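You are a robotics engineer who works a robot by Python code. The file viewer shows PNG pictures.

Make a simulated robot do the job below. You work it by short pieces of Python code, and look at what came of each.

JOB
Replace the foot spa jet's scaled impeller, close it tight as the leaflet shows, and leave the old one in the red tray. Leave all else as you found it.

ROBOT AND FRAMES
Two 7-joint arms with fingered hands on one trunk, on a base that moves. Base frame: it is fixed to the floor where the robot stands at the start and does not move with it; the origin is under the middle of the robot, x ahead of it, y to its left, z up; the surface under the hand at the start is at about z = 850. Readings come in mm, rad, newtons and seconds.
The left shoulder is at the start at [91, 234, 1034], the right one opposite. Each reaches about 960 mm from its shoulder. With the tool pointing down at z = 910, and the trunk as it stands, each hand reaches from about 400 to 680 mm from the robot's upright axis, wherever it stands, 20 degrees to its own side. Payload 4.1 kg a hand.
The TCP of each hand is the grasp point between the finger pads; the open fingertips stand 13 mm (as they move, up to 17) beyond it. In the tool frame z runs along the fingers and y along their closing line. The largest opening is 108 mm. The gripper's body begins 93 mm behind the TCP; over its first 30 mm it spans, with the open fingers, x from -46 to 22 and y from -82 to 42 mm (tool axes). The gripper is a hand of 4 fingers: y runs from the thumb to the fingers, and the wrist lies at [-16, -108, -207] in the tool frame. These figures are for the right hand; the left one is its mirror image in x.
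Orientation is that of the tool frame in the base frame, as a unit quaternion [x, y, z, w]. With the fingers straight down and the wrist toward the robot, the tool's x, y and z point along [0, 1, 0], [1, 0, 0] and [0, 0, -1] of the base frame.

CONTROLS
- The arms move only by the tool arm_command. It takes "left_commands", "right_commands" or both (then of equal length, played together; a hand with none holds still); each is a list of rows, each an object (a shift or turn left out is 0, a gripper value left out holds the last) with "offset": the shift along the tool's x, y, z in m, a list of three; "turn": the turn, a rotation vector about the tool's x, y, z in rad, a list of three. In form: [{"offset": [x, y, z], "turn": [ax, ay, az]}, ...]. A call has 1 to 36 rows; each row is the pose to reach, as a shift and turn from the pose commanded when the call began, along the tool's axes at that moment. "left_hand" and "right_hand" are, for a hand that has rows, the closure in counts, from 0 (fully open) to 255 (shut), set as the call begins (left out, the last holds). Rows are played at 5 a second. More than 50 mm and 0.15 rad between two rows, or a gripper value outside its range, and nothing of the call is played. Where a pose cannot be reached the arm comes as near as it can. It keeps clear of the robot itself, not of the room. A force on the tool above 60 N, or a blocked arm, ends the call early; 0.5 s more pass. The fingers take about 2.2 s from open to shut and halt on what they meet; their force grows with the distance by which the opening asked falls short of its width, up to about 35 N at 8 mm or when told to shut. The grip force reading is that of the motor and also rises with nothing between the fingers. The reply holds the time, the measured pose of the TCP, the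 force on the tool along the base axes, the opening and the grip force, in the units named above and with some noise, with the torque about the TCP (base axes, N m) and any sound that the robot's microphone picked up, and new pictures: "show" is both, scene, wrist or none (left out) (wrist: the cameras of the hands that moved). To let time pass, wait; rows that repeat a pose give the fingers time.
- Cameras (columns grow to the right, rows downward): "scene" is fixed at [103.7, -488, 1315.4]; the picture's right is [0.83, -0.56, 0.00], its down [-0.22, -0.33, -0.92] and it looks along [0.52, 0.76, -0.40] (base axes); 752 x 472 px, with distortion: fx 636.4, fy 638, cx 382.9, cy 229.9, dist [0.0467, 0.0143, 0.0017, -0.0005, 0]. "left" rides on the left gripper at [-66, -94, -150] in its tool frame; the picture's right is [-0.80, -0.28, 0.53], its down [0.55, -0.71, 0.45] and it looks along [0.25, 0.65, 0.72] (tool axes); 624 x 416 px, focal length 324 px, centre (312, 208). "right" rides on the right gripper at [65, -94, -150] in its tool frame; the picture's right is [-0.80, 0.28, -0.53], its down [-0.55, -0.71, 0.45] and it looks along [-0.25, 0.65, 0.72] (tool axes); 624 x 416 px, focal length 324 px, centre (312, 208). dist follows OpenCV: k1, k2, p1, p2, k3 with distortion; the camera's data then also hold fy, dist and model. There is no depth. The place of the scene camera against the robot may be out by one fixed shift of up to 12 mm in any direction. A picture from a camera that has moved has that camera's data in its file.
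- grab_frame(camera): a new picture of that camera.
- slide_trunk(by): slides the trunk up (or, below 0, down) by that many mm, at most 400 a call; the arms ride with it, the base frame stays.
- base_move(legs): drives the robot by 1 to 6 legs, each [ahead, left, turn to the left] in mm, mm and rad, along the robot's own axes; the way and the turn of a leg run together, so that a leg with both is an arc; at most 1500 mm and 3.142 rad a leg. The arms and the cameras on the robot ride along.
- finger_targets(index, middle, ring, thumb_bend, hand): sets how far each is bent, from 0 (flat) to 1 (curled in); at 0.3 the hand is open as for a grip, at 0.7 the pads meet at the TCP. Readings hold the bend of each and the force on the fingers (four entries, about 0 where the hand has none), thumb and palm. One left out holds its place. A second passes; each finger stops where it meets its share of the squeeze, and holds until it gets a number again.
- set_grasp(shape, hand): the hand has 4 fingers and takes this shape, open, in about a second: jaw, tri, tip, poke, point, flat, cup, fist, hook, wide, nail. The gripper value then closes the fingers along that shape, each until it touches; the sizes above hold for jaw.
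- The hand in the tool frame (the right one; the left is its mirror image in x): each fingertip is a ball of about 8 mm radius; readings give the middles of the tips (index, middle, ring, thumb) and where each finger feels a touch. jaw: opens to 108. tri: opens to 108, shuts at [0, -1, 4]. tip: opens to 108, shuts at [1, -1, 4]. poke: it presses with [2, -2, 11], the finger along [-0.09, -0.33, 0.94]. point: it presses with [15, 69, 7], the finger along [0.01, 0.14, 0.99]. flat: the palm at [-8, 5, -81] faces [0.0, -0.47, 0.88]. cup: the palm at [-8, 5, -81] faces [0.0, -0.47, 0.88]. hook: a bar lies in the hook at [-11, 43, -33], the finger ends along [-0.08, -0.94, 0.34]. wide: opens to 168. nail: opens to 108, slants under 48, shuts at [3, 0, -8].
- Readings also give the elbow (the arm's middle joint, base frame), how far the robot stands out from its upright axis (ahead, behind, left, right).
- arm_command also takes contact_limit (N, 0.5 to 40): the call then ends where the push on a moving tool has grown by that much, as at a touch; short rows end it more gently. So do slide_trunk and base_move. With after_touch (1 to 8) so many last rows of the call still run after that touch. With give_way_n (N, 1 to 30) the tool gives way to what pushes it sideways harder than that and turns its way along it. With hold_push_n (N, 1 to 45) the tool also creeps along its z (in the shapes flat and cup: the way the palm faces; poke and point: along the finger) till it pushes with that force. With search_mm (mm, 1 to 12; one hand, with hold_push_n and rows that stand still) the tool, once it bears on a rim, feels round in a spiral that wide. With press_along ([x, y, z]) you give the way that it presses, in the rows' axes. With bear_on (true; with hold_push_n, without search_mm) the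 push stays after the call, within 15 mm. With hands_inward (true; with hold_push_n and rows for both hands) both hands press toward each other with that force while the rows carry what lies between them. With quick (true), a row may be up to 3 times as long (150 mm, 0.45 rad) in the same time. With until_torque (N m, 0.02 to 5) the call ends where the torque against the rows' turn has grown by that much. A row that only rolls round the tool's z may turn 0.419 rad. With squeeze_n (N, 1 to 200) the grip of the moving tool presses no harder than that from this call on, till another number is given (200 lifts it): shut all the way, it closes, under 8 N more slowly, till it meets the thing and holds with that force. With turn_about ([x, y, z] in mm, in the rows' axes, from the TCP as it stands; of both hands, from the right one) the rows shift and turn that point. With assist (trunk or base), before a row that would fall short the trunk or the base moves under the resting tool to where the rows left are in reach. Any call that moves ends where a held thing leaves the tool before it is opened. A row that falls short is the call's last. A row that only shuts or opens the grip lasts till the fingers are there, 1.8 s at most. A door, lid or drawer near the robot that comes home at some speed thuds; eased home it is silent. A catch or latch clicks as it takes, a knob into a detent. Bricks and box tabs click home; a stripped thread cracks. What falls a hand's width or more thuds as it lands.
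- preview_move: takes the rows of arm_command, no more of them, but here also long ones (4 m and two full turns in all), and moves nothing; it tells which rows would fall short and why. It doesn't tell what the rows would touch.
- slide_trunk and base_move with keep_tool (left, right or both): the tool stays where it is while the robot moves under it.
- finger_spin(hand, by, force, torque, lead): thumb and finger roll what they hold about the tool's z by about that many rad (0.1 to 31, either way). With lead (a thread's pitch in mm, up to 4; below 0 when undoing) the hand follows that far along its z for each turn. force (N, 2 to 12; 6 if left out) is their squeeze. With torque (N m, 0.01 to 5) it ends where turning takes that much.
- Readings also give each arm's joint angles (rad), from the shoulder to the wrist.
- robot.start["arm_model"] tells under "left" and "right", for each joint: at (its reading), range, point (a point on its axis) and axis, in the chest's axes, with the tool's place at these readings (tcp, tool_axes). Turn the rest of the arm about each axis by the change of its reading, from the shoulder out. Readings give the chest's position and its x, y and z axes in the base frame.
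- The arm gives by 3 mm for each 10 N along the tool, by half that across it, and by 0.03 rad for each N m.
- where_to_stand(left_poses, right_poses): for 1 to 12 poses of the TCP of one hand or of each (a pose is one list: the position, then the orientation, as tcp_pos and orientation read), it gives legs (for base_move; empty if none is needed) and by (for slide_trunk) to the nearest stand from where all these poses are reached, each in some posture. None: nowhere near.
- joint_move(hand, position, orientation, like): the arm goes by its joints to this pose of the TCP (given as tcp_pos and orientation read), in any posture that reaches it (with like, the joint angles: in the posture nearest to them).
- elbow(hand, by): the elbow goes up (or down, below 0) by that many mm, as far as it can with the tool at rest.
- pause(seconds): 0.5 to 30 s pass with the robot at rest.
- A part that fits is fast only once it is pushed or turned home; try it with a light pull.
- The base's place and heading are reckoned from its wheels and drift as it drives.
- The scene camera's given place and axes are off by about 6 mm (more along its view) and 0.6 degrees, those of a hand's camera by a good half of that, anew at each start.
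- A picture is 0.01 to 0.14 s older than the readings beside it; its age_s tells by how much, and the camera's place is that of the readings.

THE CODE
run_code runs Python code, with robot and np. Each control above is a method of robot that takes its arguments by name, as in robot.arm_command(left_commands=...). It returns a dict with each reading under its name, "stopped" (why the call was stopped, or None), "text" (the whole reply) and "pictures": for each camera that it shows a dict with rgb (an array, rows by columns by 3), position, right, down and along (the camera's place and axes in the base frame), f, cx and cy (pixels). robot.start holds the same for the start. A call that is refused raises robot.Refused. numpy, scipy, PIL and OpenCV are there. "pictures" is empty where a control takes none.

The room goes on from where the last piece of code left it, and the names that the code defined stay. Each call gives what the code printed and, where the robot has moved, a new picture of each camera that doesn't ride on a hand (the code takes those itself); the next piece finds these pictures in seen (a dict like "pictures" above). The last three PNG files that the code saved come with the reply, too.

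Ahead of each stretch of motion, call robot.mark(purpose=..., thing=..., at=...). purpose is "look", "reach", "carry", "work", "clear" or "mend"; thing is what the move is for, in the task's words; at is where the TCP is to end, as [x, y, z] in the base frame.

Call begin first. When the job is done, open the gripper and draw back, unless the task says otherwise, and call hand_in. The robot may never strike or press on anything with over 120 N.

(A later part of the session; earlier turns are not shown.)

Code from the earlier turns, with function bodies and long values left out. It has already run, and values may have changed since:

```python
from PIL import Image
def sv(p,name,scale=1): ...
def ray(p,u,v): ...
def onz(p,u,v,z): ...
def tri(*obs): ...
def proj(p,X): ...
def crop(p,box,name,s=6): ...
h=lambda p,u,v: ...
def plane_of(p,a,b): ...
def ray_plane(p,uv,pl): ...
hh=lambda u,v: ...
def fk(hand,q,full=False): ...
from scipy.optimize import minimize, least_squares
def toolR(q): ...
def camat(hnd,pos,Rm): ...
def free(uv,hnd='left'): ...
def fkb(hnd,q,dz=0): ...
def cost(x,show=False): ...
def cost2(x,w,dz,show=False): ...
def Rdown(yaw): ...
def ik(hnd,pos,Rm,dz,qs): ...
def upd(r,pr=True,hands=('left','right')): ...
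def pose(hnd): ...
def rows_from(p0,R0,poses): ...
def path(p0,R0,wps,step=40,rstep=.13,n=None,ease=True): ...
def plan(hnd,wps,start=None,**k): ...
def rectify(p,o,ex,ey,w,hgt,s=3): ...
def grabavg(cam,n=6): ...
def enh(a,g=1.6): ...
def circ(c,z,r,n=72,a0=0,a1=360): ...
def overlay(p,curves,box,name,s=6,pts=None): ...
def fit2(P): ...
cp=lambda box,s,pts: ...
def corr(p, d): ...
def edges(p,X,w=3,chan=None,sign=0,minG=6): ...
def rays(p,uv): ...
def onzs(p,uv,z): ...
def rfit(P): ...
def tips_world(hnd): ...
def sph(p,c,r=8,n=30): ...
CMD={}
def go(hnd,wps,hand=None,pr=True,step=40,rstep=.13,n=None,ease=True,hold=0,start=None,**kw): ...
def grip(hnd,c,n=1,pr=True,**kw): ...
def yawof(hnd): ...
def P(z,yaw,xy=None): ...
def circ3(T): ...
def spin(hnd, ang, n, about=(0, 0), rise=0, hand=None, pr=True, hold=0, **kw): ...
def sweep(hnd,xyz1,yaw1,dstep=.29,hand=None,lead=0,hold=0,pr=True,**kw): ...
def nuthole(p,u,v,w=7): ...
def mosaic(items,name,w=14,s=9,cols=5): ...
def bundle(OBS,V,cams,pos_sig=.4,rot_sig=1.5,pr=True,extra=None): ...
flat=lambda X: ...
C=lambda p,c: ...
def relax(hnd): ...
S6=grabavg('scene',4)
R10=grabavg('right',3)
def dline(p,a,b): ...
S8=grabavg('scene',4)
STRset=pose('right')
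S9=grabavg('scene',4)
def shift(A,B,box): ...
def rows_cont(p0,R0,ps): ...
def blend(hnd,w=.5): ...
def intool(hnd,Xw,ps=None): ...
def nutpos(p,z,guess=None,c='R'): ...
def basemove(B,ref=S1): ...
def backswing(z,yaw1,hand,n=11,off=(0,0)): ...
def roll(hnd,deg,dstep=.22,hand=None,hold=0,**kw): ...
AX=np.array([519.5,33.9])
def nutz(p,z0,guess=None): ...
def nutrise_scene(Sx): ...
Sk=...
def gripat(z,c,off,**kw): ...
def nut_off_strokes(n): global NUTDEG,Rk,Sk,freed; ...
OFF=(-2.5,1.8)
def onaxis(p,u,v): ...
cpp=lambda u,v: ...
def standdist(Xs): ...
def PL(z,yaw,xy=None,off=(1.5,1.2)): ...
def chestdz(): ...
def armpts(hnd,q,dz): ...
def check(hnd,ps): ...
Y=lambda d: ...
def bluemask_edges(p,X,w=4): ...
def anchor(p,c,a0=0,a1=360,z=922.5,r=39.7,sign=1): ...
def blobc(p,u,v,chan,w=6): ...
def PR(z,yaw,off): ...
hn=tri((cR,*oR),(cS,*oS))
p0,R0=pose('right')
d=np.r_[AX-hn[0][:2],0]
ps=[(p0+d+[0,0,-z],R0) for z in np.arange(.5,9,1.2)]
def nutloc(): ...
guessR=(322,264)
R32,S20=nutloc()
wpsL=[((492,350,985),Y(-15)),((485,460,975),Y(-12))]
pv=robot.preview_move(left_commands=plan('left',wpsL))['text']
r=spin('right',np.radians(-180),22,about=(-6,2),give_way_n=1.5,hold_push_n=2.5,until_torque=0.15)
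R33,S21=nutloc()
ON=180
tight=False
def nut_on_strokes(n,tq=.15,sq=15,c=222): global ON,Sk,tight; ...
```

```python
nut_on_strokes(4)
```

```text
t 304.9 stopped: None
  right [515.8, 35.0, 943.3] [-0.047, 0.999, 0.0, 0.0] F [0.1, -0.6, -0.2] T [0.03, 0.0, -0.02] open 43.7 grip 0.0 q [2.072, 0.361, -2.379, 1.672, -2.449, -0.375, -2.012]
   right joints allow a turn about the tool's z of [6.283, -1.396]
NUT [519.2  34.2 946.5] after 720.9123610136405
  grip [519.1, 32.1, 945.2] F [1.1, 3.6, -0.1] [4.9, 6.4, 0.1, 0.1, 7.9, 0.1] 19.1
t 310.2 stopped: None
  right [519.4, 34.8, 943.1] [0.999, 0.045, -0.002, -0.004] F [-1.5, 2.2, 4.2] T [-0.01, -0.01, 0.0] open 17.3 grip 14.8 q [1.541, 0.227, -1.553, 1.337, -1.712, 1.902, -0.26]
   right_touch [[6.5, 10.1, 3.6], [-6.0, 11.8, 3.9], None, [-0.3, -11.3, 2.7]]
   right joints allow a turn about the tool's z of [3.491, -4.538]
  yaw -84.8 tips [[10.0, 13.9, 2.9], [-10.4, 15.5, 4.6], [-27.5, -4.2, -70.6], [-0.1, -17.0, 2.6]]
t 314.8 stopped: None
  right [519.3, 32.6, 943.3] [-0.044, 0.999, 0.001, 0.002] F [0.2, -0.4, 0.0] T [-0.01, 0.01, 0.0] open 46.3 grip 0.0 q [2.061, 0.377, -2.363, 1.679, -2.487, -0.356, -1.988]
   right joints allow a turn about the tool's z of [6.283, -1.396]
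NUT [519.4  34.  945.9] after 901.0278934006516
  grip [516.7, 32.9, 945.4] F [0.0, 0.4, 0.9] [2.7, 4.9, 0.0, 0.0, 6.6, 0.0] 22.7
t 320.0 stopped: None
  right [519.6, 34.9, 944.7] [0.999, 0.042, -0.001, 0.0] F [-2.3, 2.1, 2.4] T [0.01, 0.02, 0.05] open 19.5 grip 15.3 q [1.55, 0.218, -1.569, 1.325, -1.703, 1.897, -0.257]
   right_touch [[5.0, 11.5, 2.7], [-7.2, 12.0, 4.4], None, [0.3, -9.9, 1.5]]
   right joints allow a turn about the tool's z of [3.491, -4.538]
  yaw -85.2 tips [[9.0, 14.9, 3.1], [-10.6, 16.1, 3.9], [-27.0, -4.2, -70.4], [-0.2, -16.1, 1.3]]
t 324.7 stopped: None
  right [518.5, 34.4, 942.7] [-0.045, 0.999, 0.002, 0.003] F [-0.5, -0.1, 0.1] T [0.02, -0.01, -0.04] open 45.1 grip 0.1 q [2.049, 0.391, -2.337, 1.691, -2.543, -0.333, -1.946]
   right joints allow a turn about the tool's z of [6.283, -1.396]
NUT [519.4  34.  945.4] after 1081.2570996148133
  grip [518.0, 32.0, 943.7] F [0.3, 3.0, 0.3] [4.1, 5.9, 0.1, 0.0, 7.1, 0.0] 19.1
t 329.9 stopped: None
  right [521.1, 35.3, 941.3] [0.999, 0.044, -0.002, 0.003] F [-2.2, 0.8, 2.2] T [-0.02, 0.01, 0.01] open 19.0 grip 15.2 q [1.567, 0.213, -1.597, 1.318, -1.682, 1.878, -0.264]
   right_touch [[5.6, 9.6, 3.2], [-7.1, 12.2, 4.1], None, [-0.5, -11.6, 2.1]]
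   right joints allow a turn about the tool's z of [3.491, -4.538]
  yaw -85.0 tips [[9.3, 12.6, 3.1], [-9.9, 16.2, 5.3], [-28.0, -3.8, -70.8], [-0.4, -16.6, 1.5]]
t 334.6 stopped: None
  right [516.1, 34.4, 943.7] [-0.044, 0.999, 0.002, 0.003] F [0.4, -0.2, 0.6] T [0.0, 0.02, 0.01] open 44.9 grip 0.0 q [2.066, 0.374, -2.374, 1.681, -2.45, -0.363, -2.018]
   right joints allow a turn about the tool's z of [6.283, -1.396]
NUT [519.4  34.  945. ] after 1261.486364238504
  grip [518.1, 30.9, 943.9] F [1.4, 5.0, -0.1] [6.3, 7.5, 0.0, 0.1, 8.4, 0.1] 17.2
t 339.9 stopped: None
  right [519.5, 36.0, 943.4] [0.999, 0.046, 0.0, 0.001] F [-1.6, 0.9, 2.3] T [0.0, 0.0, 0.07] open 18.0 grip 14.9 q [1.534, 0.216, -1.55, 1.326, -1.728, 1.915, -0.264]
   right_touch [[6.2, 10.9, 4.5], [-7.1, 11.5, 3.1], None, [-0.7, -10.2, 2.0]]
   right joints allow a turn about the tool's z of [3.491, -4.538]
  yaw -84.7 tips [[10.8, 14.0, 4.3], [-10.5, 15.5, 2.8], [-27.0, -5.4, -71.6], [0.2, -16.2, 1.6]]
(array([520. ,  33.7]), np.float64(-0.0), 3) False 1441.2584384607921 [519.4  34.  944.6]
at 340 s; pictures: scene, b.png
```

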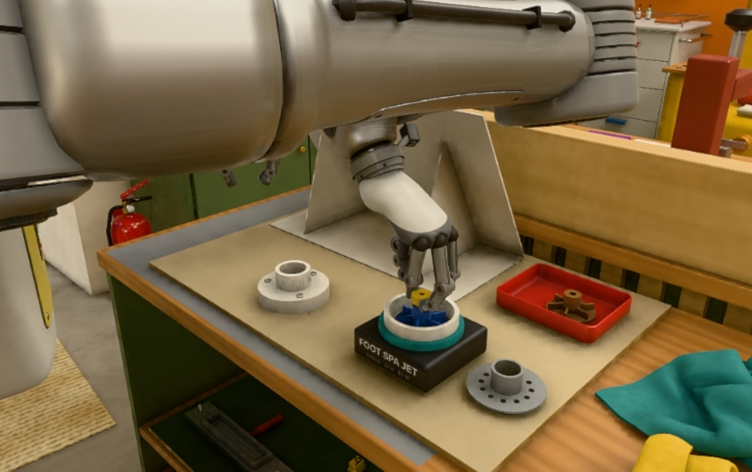

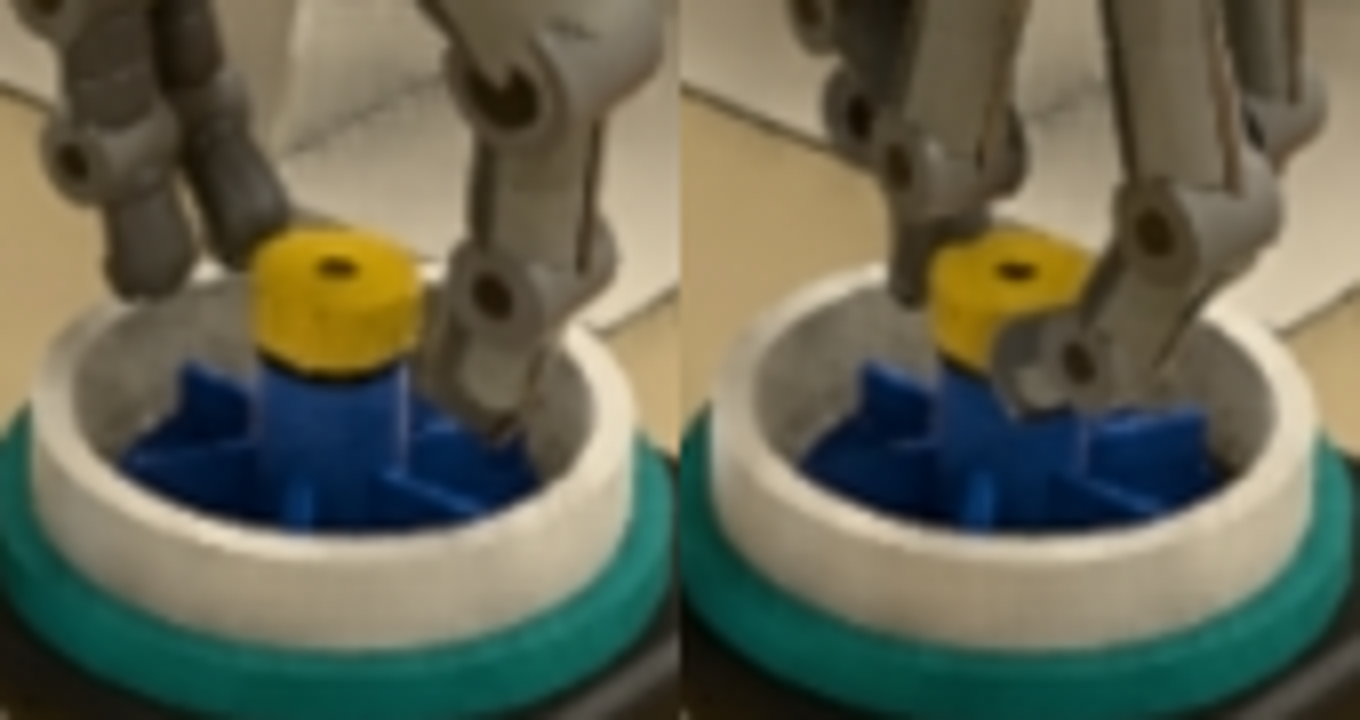

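```python
relax('right')
r=backswing(942.6,95,150,off=OFF)
r=gripat(942.6,226,OFF,squeeze_n=20)
R34=grabavg('right',3);y0=yawof('right')
r=spin('right',np.radians(-175),30,about=OFF,give_way_n=2,hold_push_n=3,until_torque=0.18);print(y0-yawof('right'),r['right_finger forces'])
R35=grabavg('right',3);S22=grabavg('scene',5);print(basemove(S22),nutrise_scene(S22))
a=np.hstack([R34['rgb'][220:330,260:370],R35['rgb'][220:330,260:370]]);Image.fromarray(a).resize((1540,770),Image.BICUBIC).save('a.png')
```

```text
t 344.6 stopped: None
  right [518.4, 33.5, 941.6] [-0.046, 0.999, 0.002, 0.0] F [0.6, 0.2, -0.4] T [0.01, -0.02, -0.03] open 45.4 grip 0.0 q [2.058, 0.367, -2.374, 1.669, -2.459, -0.37, -2.012]
   right joints allow a turn about the tool's z of [6.283, -1.396]
  grip [517.5, 32.6, 941.2] F [0.9, 2.7, -0.1] [1.6, 2.9, 0.1, 0.1, 2.7, 0.0] 19.2
t 347.3 stopped: stopped in row 5 (right hand): the torque grew by the amount asked; the commanded pose is now the measured one
  right [515.7, 33.3, 941.8] [0.161, 0.987, 0.002, 0.001] F [-1.1, -1.4, 1.8] T [0.02, 0.0, 0.2] open 17.3 grip 19.9 q [1.979, 0.497, -2.232, 1.799, -2.248, 0.03, -2.004]
   right_touch [[6.2, 10.7, 4.3], [-6.9, 11.5, 3.9], None, [-0.6, -11.0, 1.5]]
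   right joints allow a turn about the tool's z of [6.283, -1.745]
   stopped in row 5 (right hand) the torque grew by the amount asked; the commanded pose is now the measured one
  yaw 71.5 tips [[9.6, 14.8, 4.6], [-10.2, 15.8, 3.7], [-26.6, -4.5, -70.7], [-0.2, -16.0, 1.7]]
23.80167016623642 [9.8, 8.7, 0.0, 0.1, 17.4, 0.0]
(array([520. ,  33.7]), np.float64(-0.0), 3) [519.3  34.1 944.5]
at 347 s; pictures: scene, a.png
```

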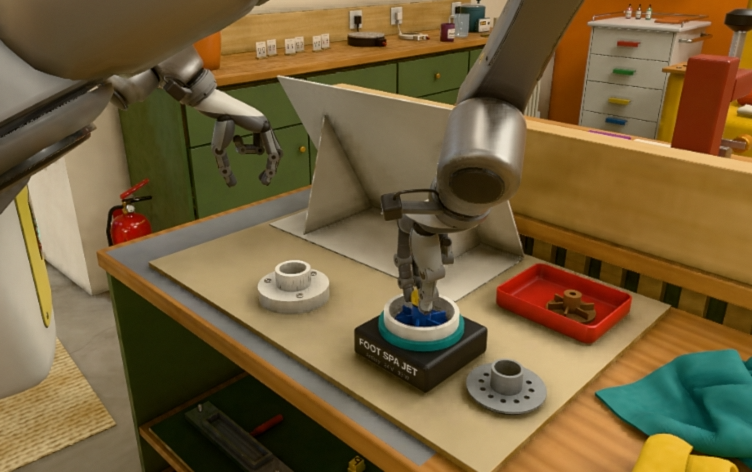

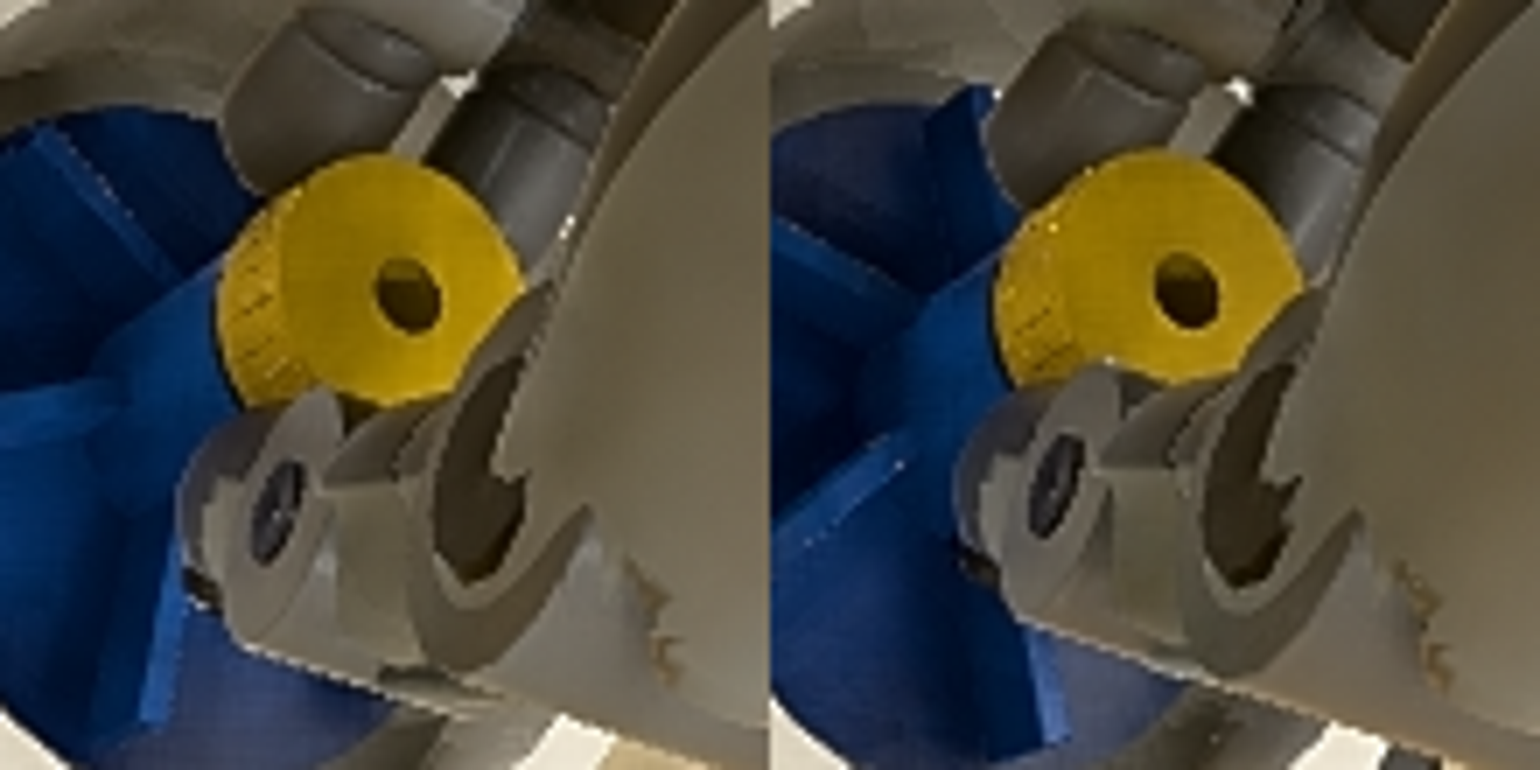

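```python
CMD['right']=None;y0=yawof('right')
r=spin('right',np.radians(-12),6,about=(-1.5,1),hold_push_n=3,until_torque=0.1,hold=1);print(y0-yawof('right'),r['right_finger forces'],r.get('sound'))
R36=grabavg('right',3);S22=grabavg('scene',5);print(basemove(S22),nutrise_scene(S22))
a=np.hstack([R35['rgb'][220:330,260:370],R36['rgb'][220:330,260:370]]);Image.fromarray(a).resize((1540,770),Image.BICUBIC).save('a.png')
```

```text
t 349.2 stopped: None
  right [514.9, 34.0, 939.8] [0.264, 0.964, 0.0, 0.001] F [-4.3, 2.9, 2.6] T [0.05, -0.04, 0.1] open 16.8 grip 19.8 q [1.866, 0.583, -2.059, 1.864, -2.239, 0.319, -1.948]
   right_touch [[4.8, 9.8, 3.8], [-6.7, 12.8, 4.2], None, [-2.5, -10.0, 1.3]]
   right joints allow a turn about the tool's z of [5.934, -1.92]
  yaw 59.4 tips [[10.2, 11.7, 2.8], [-8.0, 17.0, 3.9], [-26.6, -4.5, -70.7], [-0.2, -16.0, 1.7]]
12.101987867240013 [11.1, 13.4, 0.1, 0.1, 15.4, 0.1] None
(array([520.1,  33.7]), np.float64(-0.0), 3) [520.7  32.9 943.9]
at 349 s; pictures: scene, a.png
```

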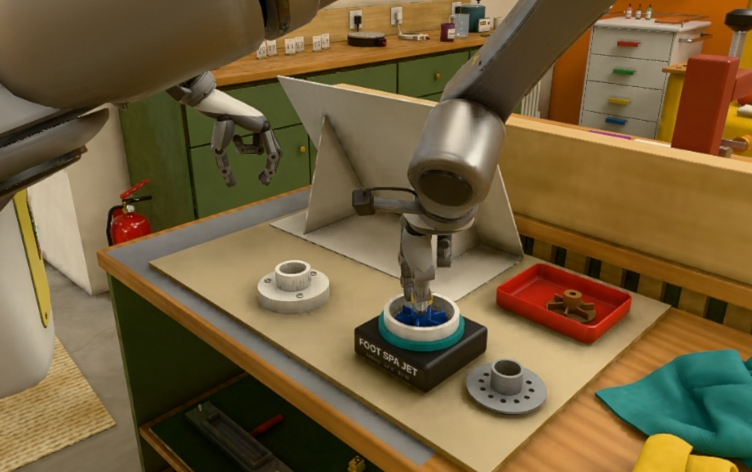

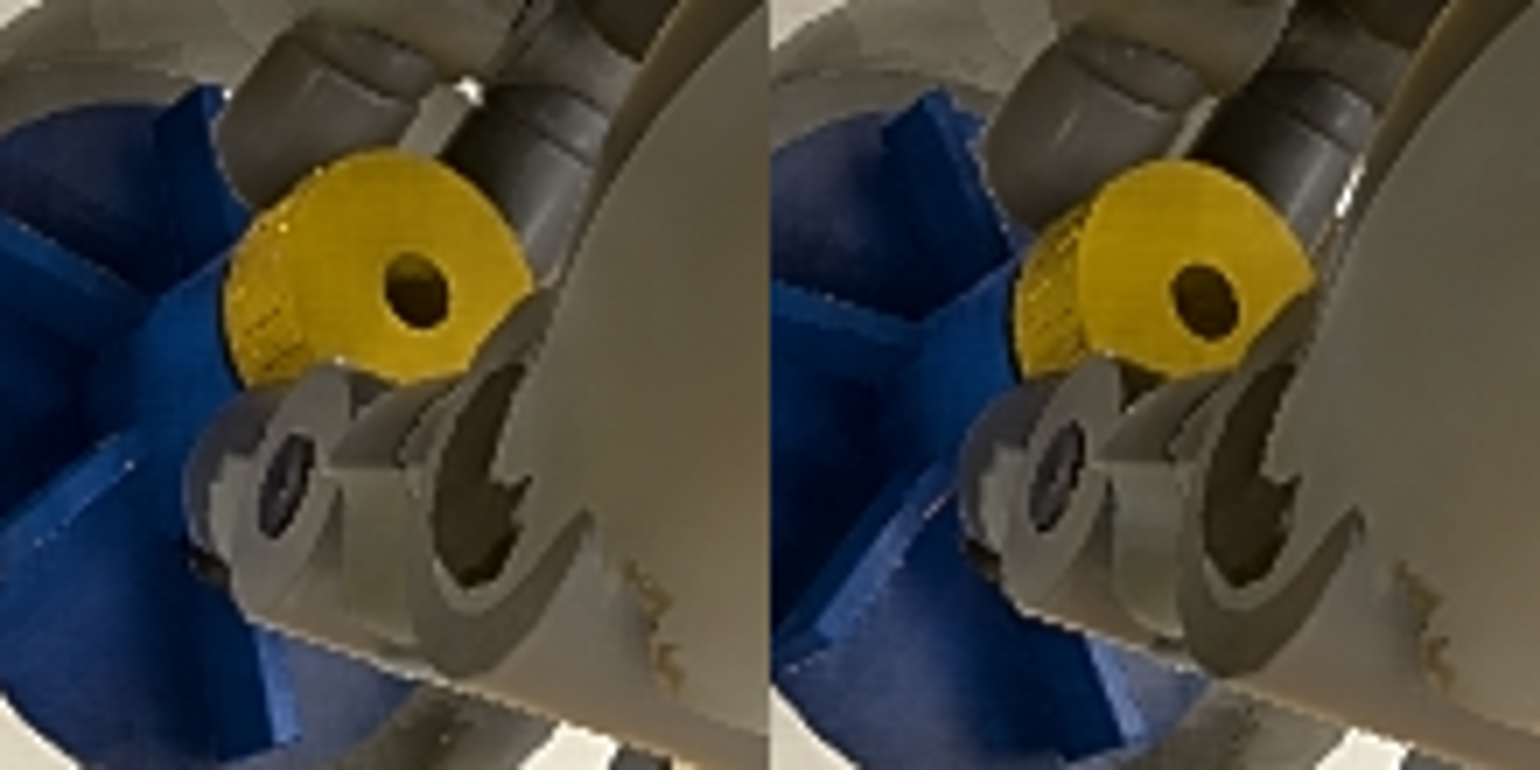

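```python
relax('right');p0,R0=CMD['right']
t=np.r_[AX+[.3,-.1],942.3]-R0@np.r_[-1,0.5,0]
r=upd(robot.arm_command(right_commands=rows_from(p0,R0,[(p0,R0),((p0+t)/2,R0),(t,R0)]),right_hand=180),True,['right']);CMD['right']=None
r=grip('right',234,2,squeeze_n=30)
R37=grabavg('right',3);y0=yawof('right')
r=spin('right',np.radians(-30),10,about=(-1.5,0),hold_push_n=4,until_torque=0.28);print(y0-yawof('right'),r['right_finger forces'],[l for l in r['text'].split('\n') if 'sound' in l or 'heard' in l])
R38=grabavg('right',3);S22=grabavg('scene',5);print(basemove(S22),nutrise_scene(S22))
a=np.hstack([R37['rgb'][220:330,260:370],R38['rgb'][220:330,260:370]]);Image.fromarray(a).resize((1540,770),Image.BICUBIC).save('a.png')
```

```text
t 352.4 stopped: None
  right [519.2, 32.1, 941.9] [0.264, 0.964, 0.0, 0.001] F [-0.7, 0.0, 0.8] T [-0.01, 0.0, -0.02] open 32.3 grip 0.0 q [1.88, 0.583, -2.072, 1.861, -2.225, 0.304, -1.953]
   right joints allow a turn about the tool's z of [5.934, -1.92]
t 353.9 stopped: None
  right [517.2, 32.2, 942.4] [0.264, 0.964, 0.001, 0.0] F [-1.7, -0.7, 1.2] T [0.05, 0.03, 0.02] open 14.0 grip 26.5 q [1.878, 0.585, -2.07, 1.861, -2.229, 0.305, -1.953]
   left_mean force [0.11, 0.31, -0.03]
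   right_mean force [-0.46, 0.17, 0.26]
   right_touch [[6.9, 10.9, 4.1], [-9.3, 10.7, 2.9], None, [-0.9, -10.2, 3.3]]
   right joints allow a turn about the tool's z of [5.934, -1.92]
  tips [[8.7, 14.6, 3.9], [-12.7, 14.5, 4.0], [-27.6, -7.1, -67.0], [-0.2, -15.8, 2.6]] ff [14.2, 10.5, 0.0, 0.0, 27.3, 0.1]
t 357.2 stopped: None
  right [517.5, 33.5, 942.1] [0.505, 0.863, 0.003, 0.0] F [-0.7, 0.4, 5.0] T [0.07, -0.04, 0.23] open 13.4 grip 21.9 q [1.719, 0.588, -1.819, 1.958, -2.33, 0.895, -1.527]
   right_touch [[7.7, 9.3, 4.3], [-5.2, 10.8, 3.6], None, [-0.1, -11.4, 2.9]]
   right joints allow a turn about the tool's z of [5.411, -2.443]
  yaw 29.3 tips [[10.9, 11.4, 4.2], [-9.1, 14.7, 4.7], [-26.8, -4.4, -70.4], [0.4, -15.7, 1.9]]
30.03912969583848 [15.5, 12.1, 0.1, 0.0, 20.0, 0.0] []
(array([520.1,  33.6]), np.float64(-0.1), 3) [518.8  34.4 945.9]
at 357 s; pictures: scene, a.png
```

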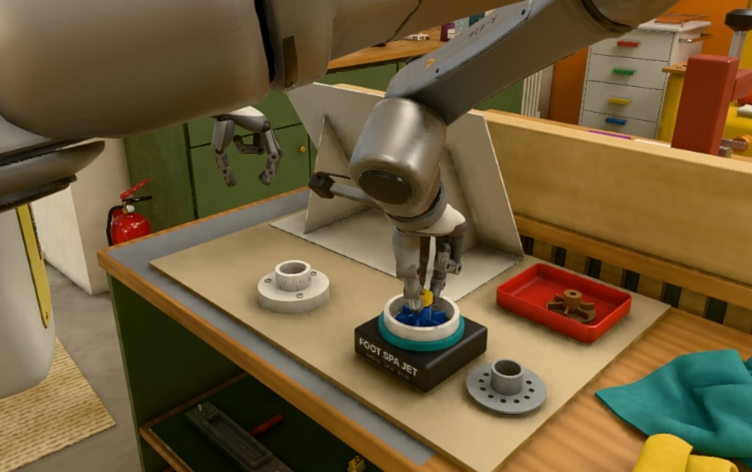

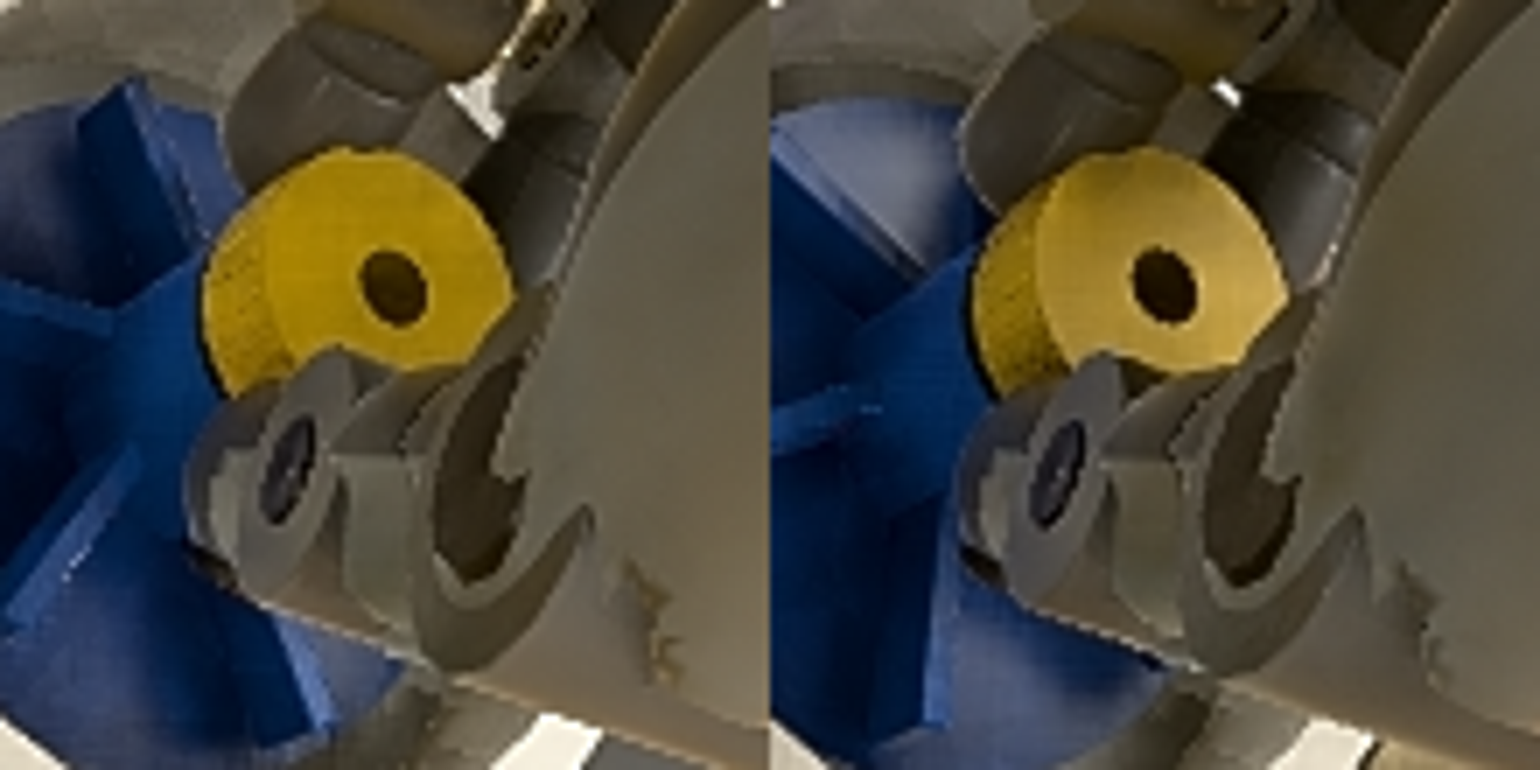

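```python
robot.mark(purpose='clear',thing="the yellow nut",at=[519,33,975])
r=grip('right',140,1,pr=False,squeeze_n=200)
CMD['right']=None;p0,R0=pose('right')
Sxy=STRset[0][:2]
robot.mark(purpose='reach',thing="the strainer plate",at=[554,-78,886])
r=go('right',[(p0+[0,0,26],R0),P(975,18,(532,-15)),P(950,4,(550,-70)),P(918,0,Sxy)],step=28,hand=125);blend('right',.5)
R39=grabavg('right',6);S23=grabavg('scene',8)
Rc=C(R39,'R');e=edges(Rc,circ(Sxy,892,14.6,60),4,sign=1);print('collar',rfit(onzs(Rc,e,892.3)),STRset[0])
overlay(Rc,[circ(Sxy,892.3,17.3),circ(Sxy,868.7,44.5)],(190,200,370,400),'a.png',5,pts=e)
def yellowc(Sx):
    im=np.asarray(Sx['rgb'],float)[280:315,405:440];m=np.clip(((im[...,0]+im[...,1])/2-im[...,2]*1.0-75)/30,0,1)*(im[...,1]>95)
    return nuthole(Sx,*nuthole(Sx,421.5,294,w=3),w=3)
for nm,Sx in (('S8',S8),('S9',S9),('S23',S23)):
    cS=anchor(Sx,'S',150,310);o,d=ray(cS,*yellowc(Sx));t=((AX-o[:2])@d[:2])/(d[:2]@d[:2]);print(nm,(o+t*d).round(2).tolist())
a=np.hstack([S8['rgb'][270:350,380:465],S23['rgb'][270:350,380:465]]);Image.fromarray(a).resize((1530,720),Image.BICUBIC).save('b.png')
```

```text
t 362.2 stopped: None
  right [554.6, -77.7, 916.9] [0.711, 0.703, 0.0, 0.0] F [0.8, -0.7, -0.2] T [-0.03, 0.0, -0.02] open 54.0 grip 0.0 q [1.627, 0.724, -1.85, 1.976, -2.349, 1.129, -1.22]
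   right joints allow a turn about the tool's z of [5.061, -2.443]
collar ([555.46, -79.12], np.float64(14.83), 0.04) [553.6 -78.5 886. ]
S8 [519.56, 33.85, 944.12]
S9 [519.43, 33.95, 943.94]
S23 [519.68, 33.76, 943.87]
at 362 s; pictures: scene, a.png, b.png
```

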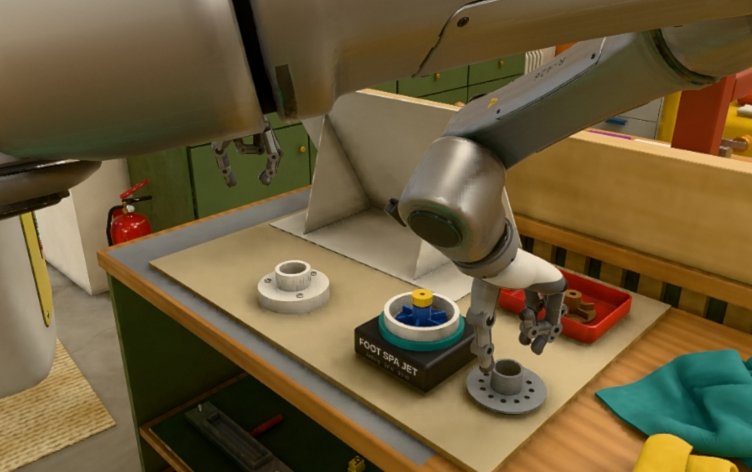

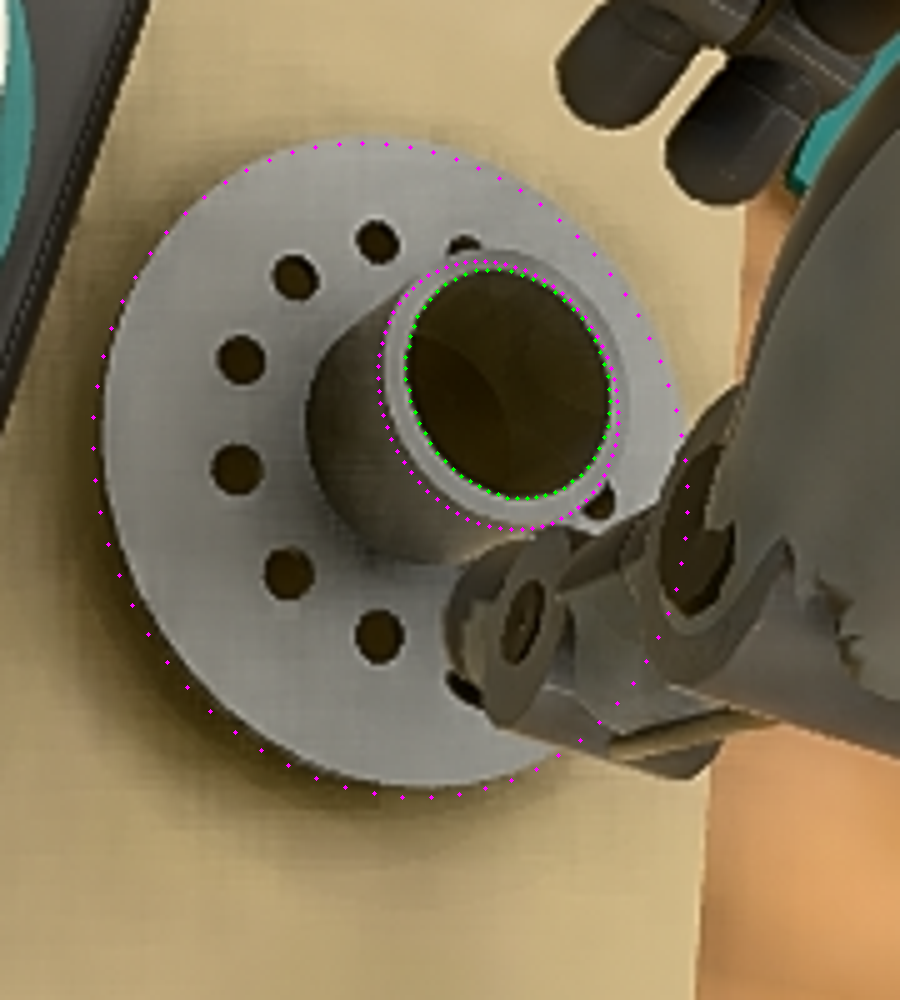

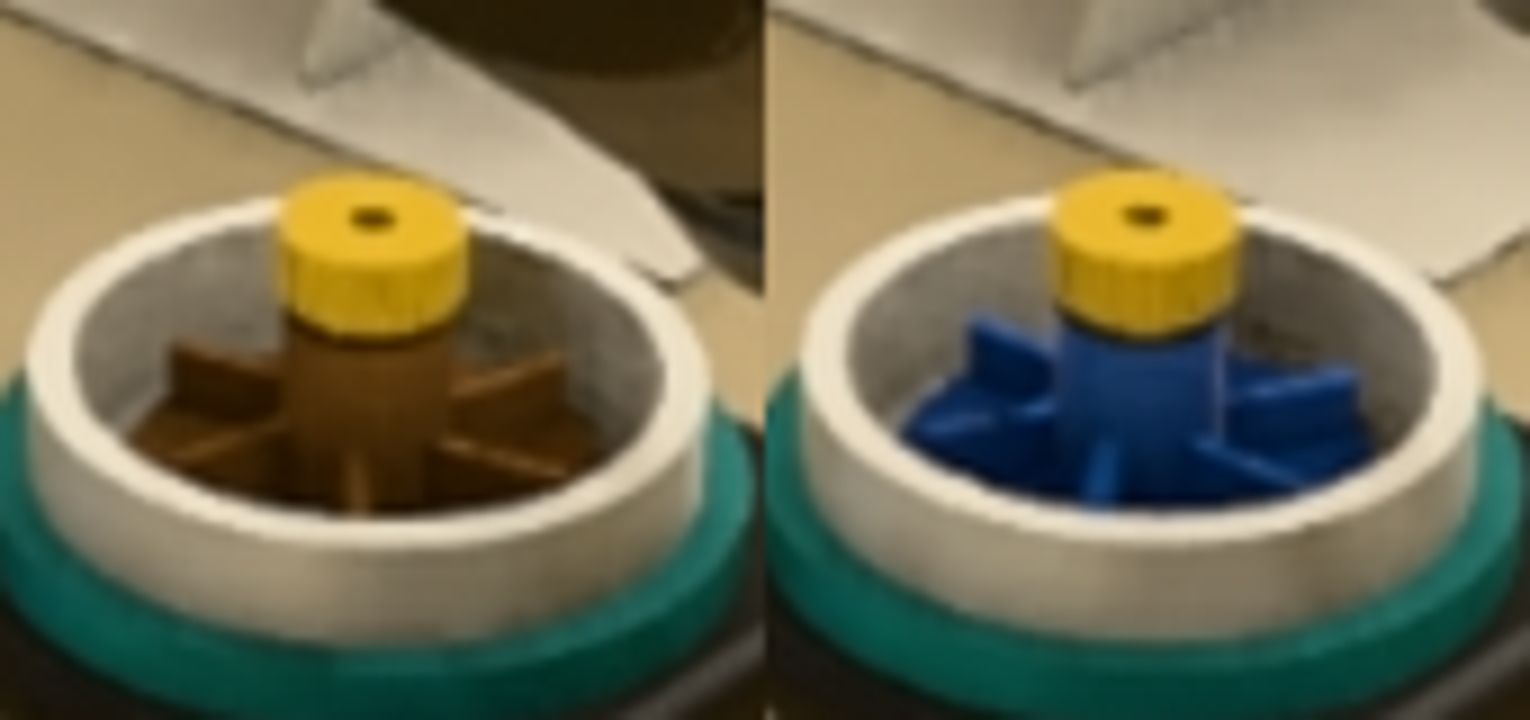

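```python
AX=np.array([520.0,33.7])
r=go('right',[P(886,0,(555.0,-78.3))],step=12,hand=140,pr=False);blend('right',.4)
r=grip('right',203,2,squeeze_n=16)
R40=grabavg('right',5);p1,R1_=pose('right');Rc=C(R40,'R')
e=edges(Rc,circ((555.3,-79.1),892.3,14.8,60),3,sign=1);cc=rfit(onzs(Rc,e,892.3));SO=R1_.T@(np.r_[cc[0],892.3]-p1);print(cc,SO)
robot.mark(purpose='carry',thing="the strainer plate",at=[520,33.7,944])
p0,R0=CMD['right'];tg=PR(977,0,SO)
r=go('right',[(p0+[0,0,35],R0),P(975,0,(548,-58)),P(990,0,(528,8)),tg],step=26);blend('right',.5)
R41=grabavg('right',6);S24=grabavg('scene',6)
crop(R41,(190,200,370,400),'a.png',5);crop(S24,(370,240,480,350),'b.png',8)
```

```text
t 364.7 stopped: None
  right [556.1, -79.1, 885.7] [0.708, 0.706, -0.001, -0.001] F [-0.1, -0.7, 0.5] T [0.04, 0.01, -0.04] open 30.4 grip 16.2 q [1.571, 0.691, -1.864, 1.937, -2.41, 1.117, -1.206]
   left_mean force [-0.05, -0.01, 0.0]
   right_mean force [0.02, -0.02, 0.19]
   right_touch [[7.2, 16.1, 4.0], [-6.7, 16.5, 3.4], None, [-1.9, -16.6, 2.9]]
   right joints allow a turn about the tool's z of [5.236, -2.443]
  tips [[9.5, 21.9, 3.8], [-10.0, 21.5, 3.6], [-27.1, -7.2, -63.6], [-1.1, -23.4, 3.2]] ff [6.0, 6.2, 0.1, 0.0, 13.1, 0.0]
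([558.02, -79.48], np.float64(14.3), 0.14) [-0.4  1.9 -6.6]
t 367.0 stopped: None
  right [516.4, 34.4, 978.0] [0.708, 0.706, -0.002, 0.0] F [0.7, 0.4, -1.0] T [0.01, -0.03, -0.02] open 28.5 grip 15.8 q [1.759, 0.501, -1.724, 1.934, -2.152, 1.288, -1.162]
   right_touch [[8.1, 16.2, 4.0], [-7.2, 16.8, 4.8], None, [-3.0, -16.7, 2.8]]
   right joints allow a turn about the tool's z of [4.887, -1.047]
at 367 s; pictures: scene, a.png, b.png
```

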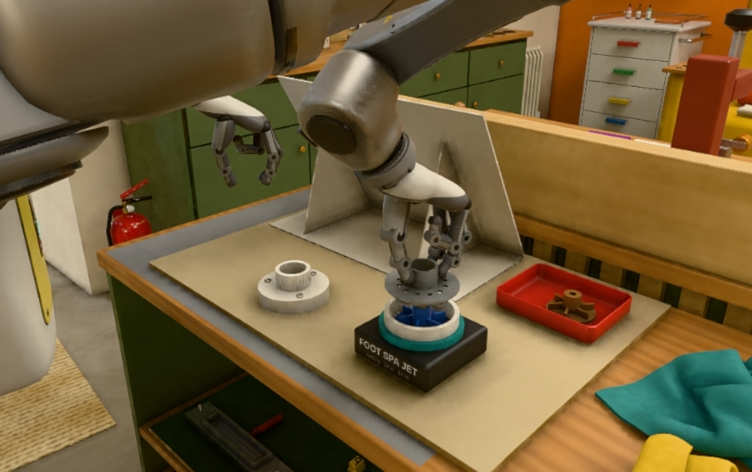

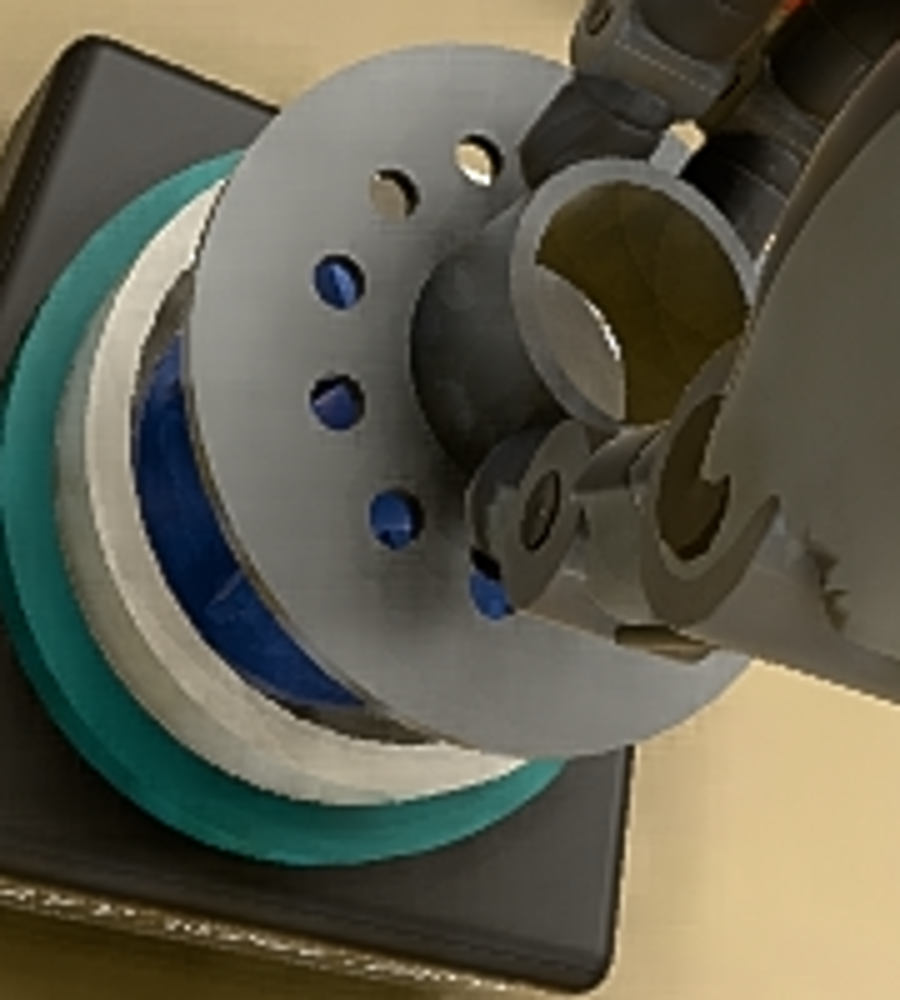

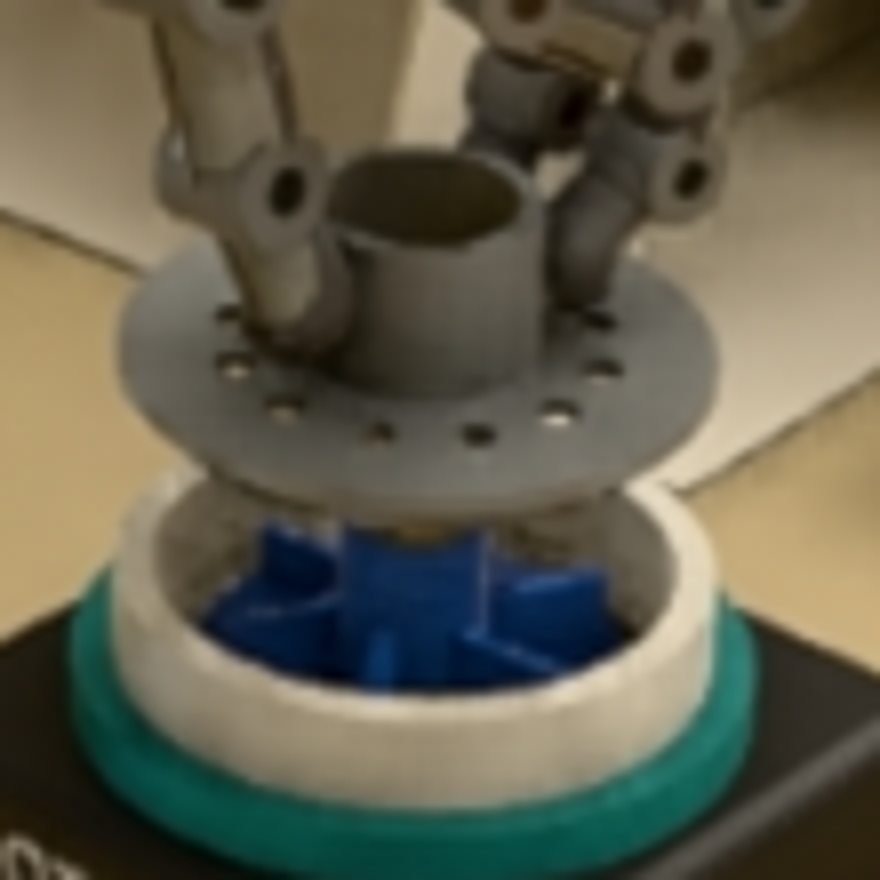

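```python
cR,cS=anchor(R41,'R',105,185),anchor(S24,'S',170,300)
print(cR['position']-C(R41,'R')['position'],cS['position']-C(S24,'S')['position'])
def jointfit(items,x0):
    # items: (camera, edge pixels, dz, radius or None); x = centre x,y, z, r
    def f(x):
        return np.concatenate([np.linalg.norm(onzs(c,e,x[2]+dz)[:,:2]-x[:2],axis=1)-(x[3] if rr is None else rr) for c,e,dz,rr in items])
    s=least_squares(f,x0,loss='soft_l1',f_scale=.2);return s.x,np.median(np.abs(s.fun))
g=(517.5,34)
eR=edges(cR,circ(g,961,45,90,5,210),5,minG=5);eRc=edges(cR,circ(g,984.5,14.7,40,-60,150),4,sign=1,minG=5)
eS=edges(cS,circ(g,984.5,14.7,40),2,sign=1,minG=4)
x,res=jointfit([(cR,eR,0,None),(cR,eRc,23.6,14.75),(cS,eS,23.6,14.75)],np.r_[g,961,45]);print(x,res)
overlay(cR,[circ(x,x[2],x[3]),circ(x,x[2]+23.6,14.75),circ(AX,922.5,39.7)],(190,200,370,400),'a.png',5,pts=np.vstack([eR,eRc]))
overlay(cS,[circ(x,x[2],x[3]),circ(x,x[2]+23.6,14.75),circ(AX,922.5,39.7)],(370,240,480,350),'b.png',8)
```

```text
[ 0.1 -0.8  0. ] [-0.2 -1.   0. ]
[519.   33.3 960.1  45.3] 0.35255421869914105
at 367 s; pictures: a.png, b.png
```

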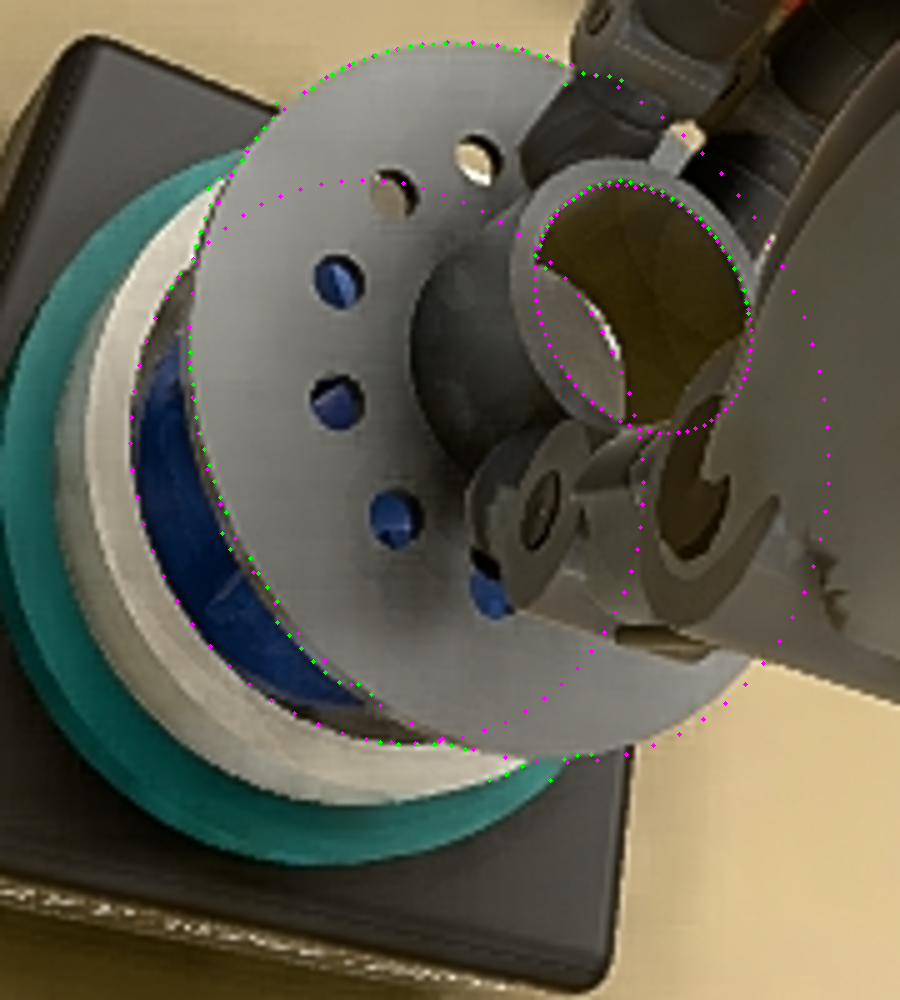

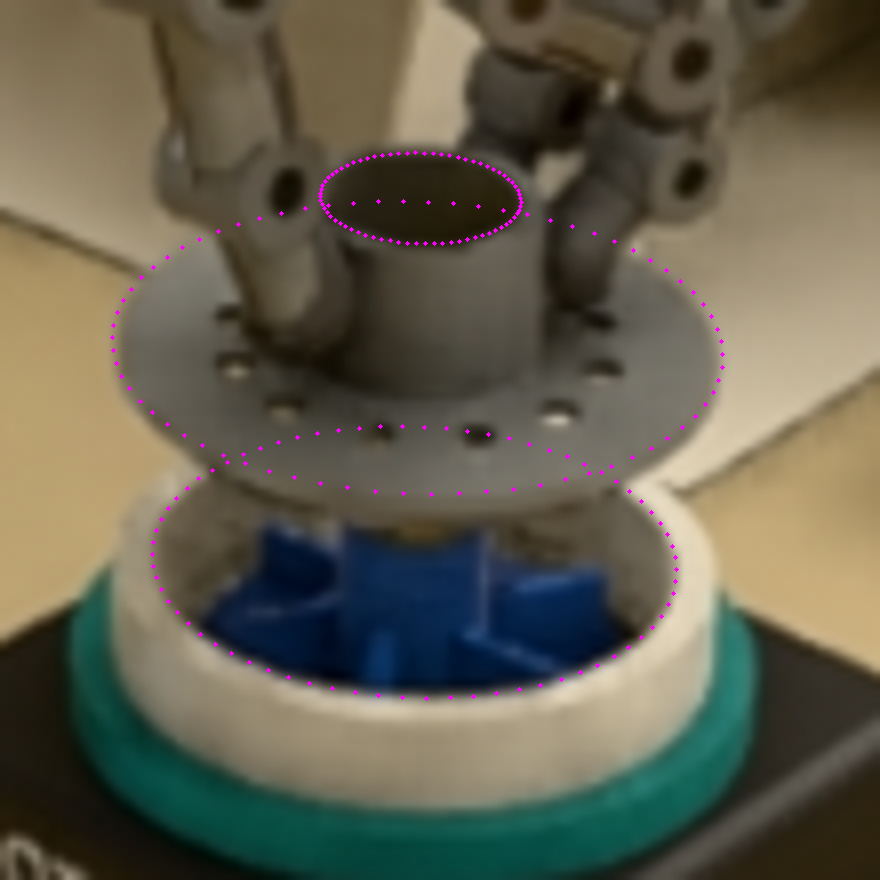

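```python
robot.mark(purpose='work',thing="the strainer plate",at=[517.5,34.8,944])
p0,R0=pose('right');d=np.r_[AX-x[:2],0]
ps=[(p0+d+[0,0,-z],R0) for z in np.arange(3,40,3.5)]
r=upd(robot.arm_command(right_commands=rows_from(p0,R0,ps),contact_limit=3),True,['right']);CMD['right']=None
R42=grabavg('right',4);S25=grabavg('scene',5)
a=np.hstack([R10['rgb'][200:400,190:370],R42['rgb'][200:400,190:370]]);Image.fromarray(a).resize((1440,800),Image.BICUBIC).save('a.png')
a=np.hstack([S6['rgb'][265:360,370:475],S25['rgb'][265:360,370:475]]);Image.fromarray(a).resize((1470,665),Image.BICUBIC).save('b.png')
```

```text
t 369.9 stopped: stopped in row 11 (right hand): the force on the tool changed by as much as was asked; the commanded pose now lies on the row's line, as far along as the tool got
  right [519.2, 34.7, 943.8] [0.708, 0.706, -0.001, -0.001] F [0.2, -0.8, 0.0] T [-0.02, -0.02, 0.02] open 29.9 grip 13.2 q [1.705, 0.464, -1.756, 1.904, -2.218, 1.276, -1.136]
   right_touch [[8.4, 14.9, 3.7], [-5.9, 17.1, 3.8], None, [-2.4, -18.0, 2.6]]
   right joints allow a turn about the tool's z of [4.887, -2.967]
   stopped in row 11 (right hand) the force on the tool changed by as much as was asked; the commanded pose now lies on the row's line, as far along as the tool got
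at 370 s; pictures: scene, a.png, b.png
```

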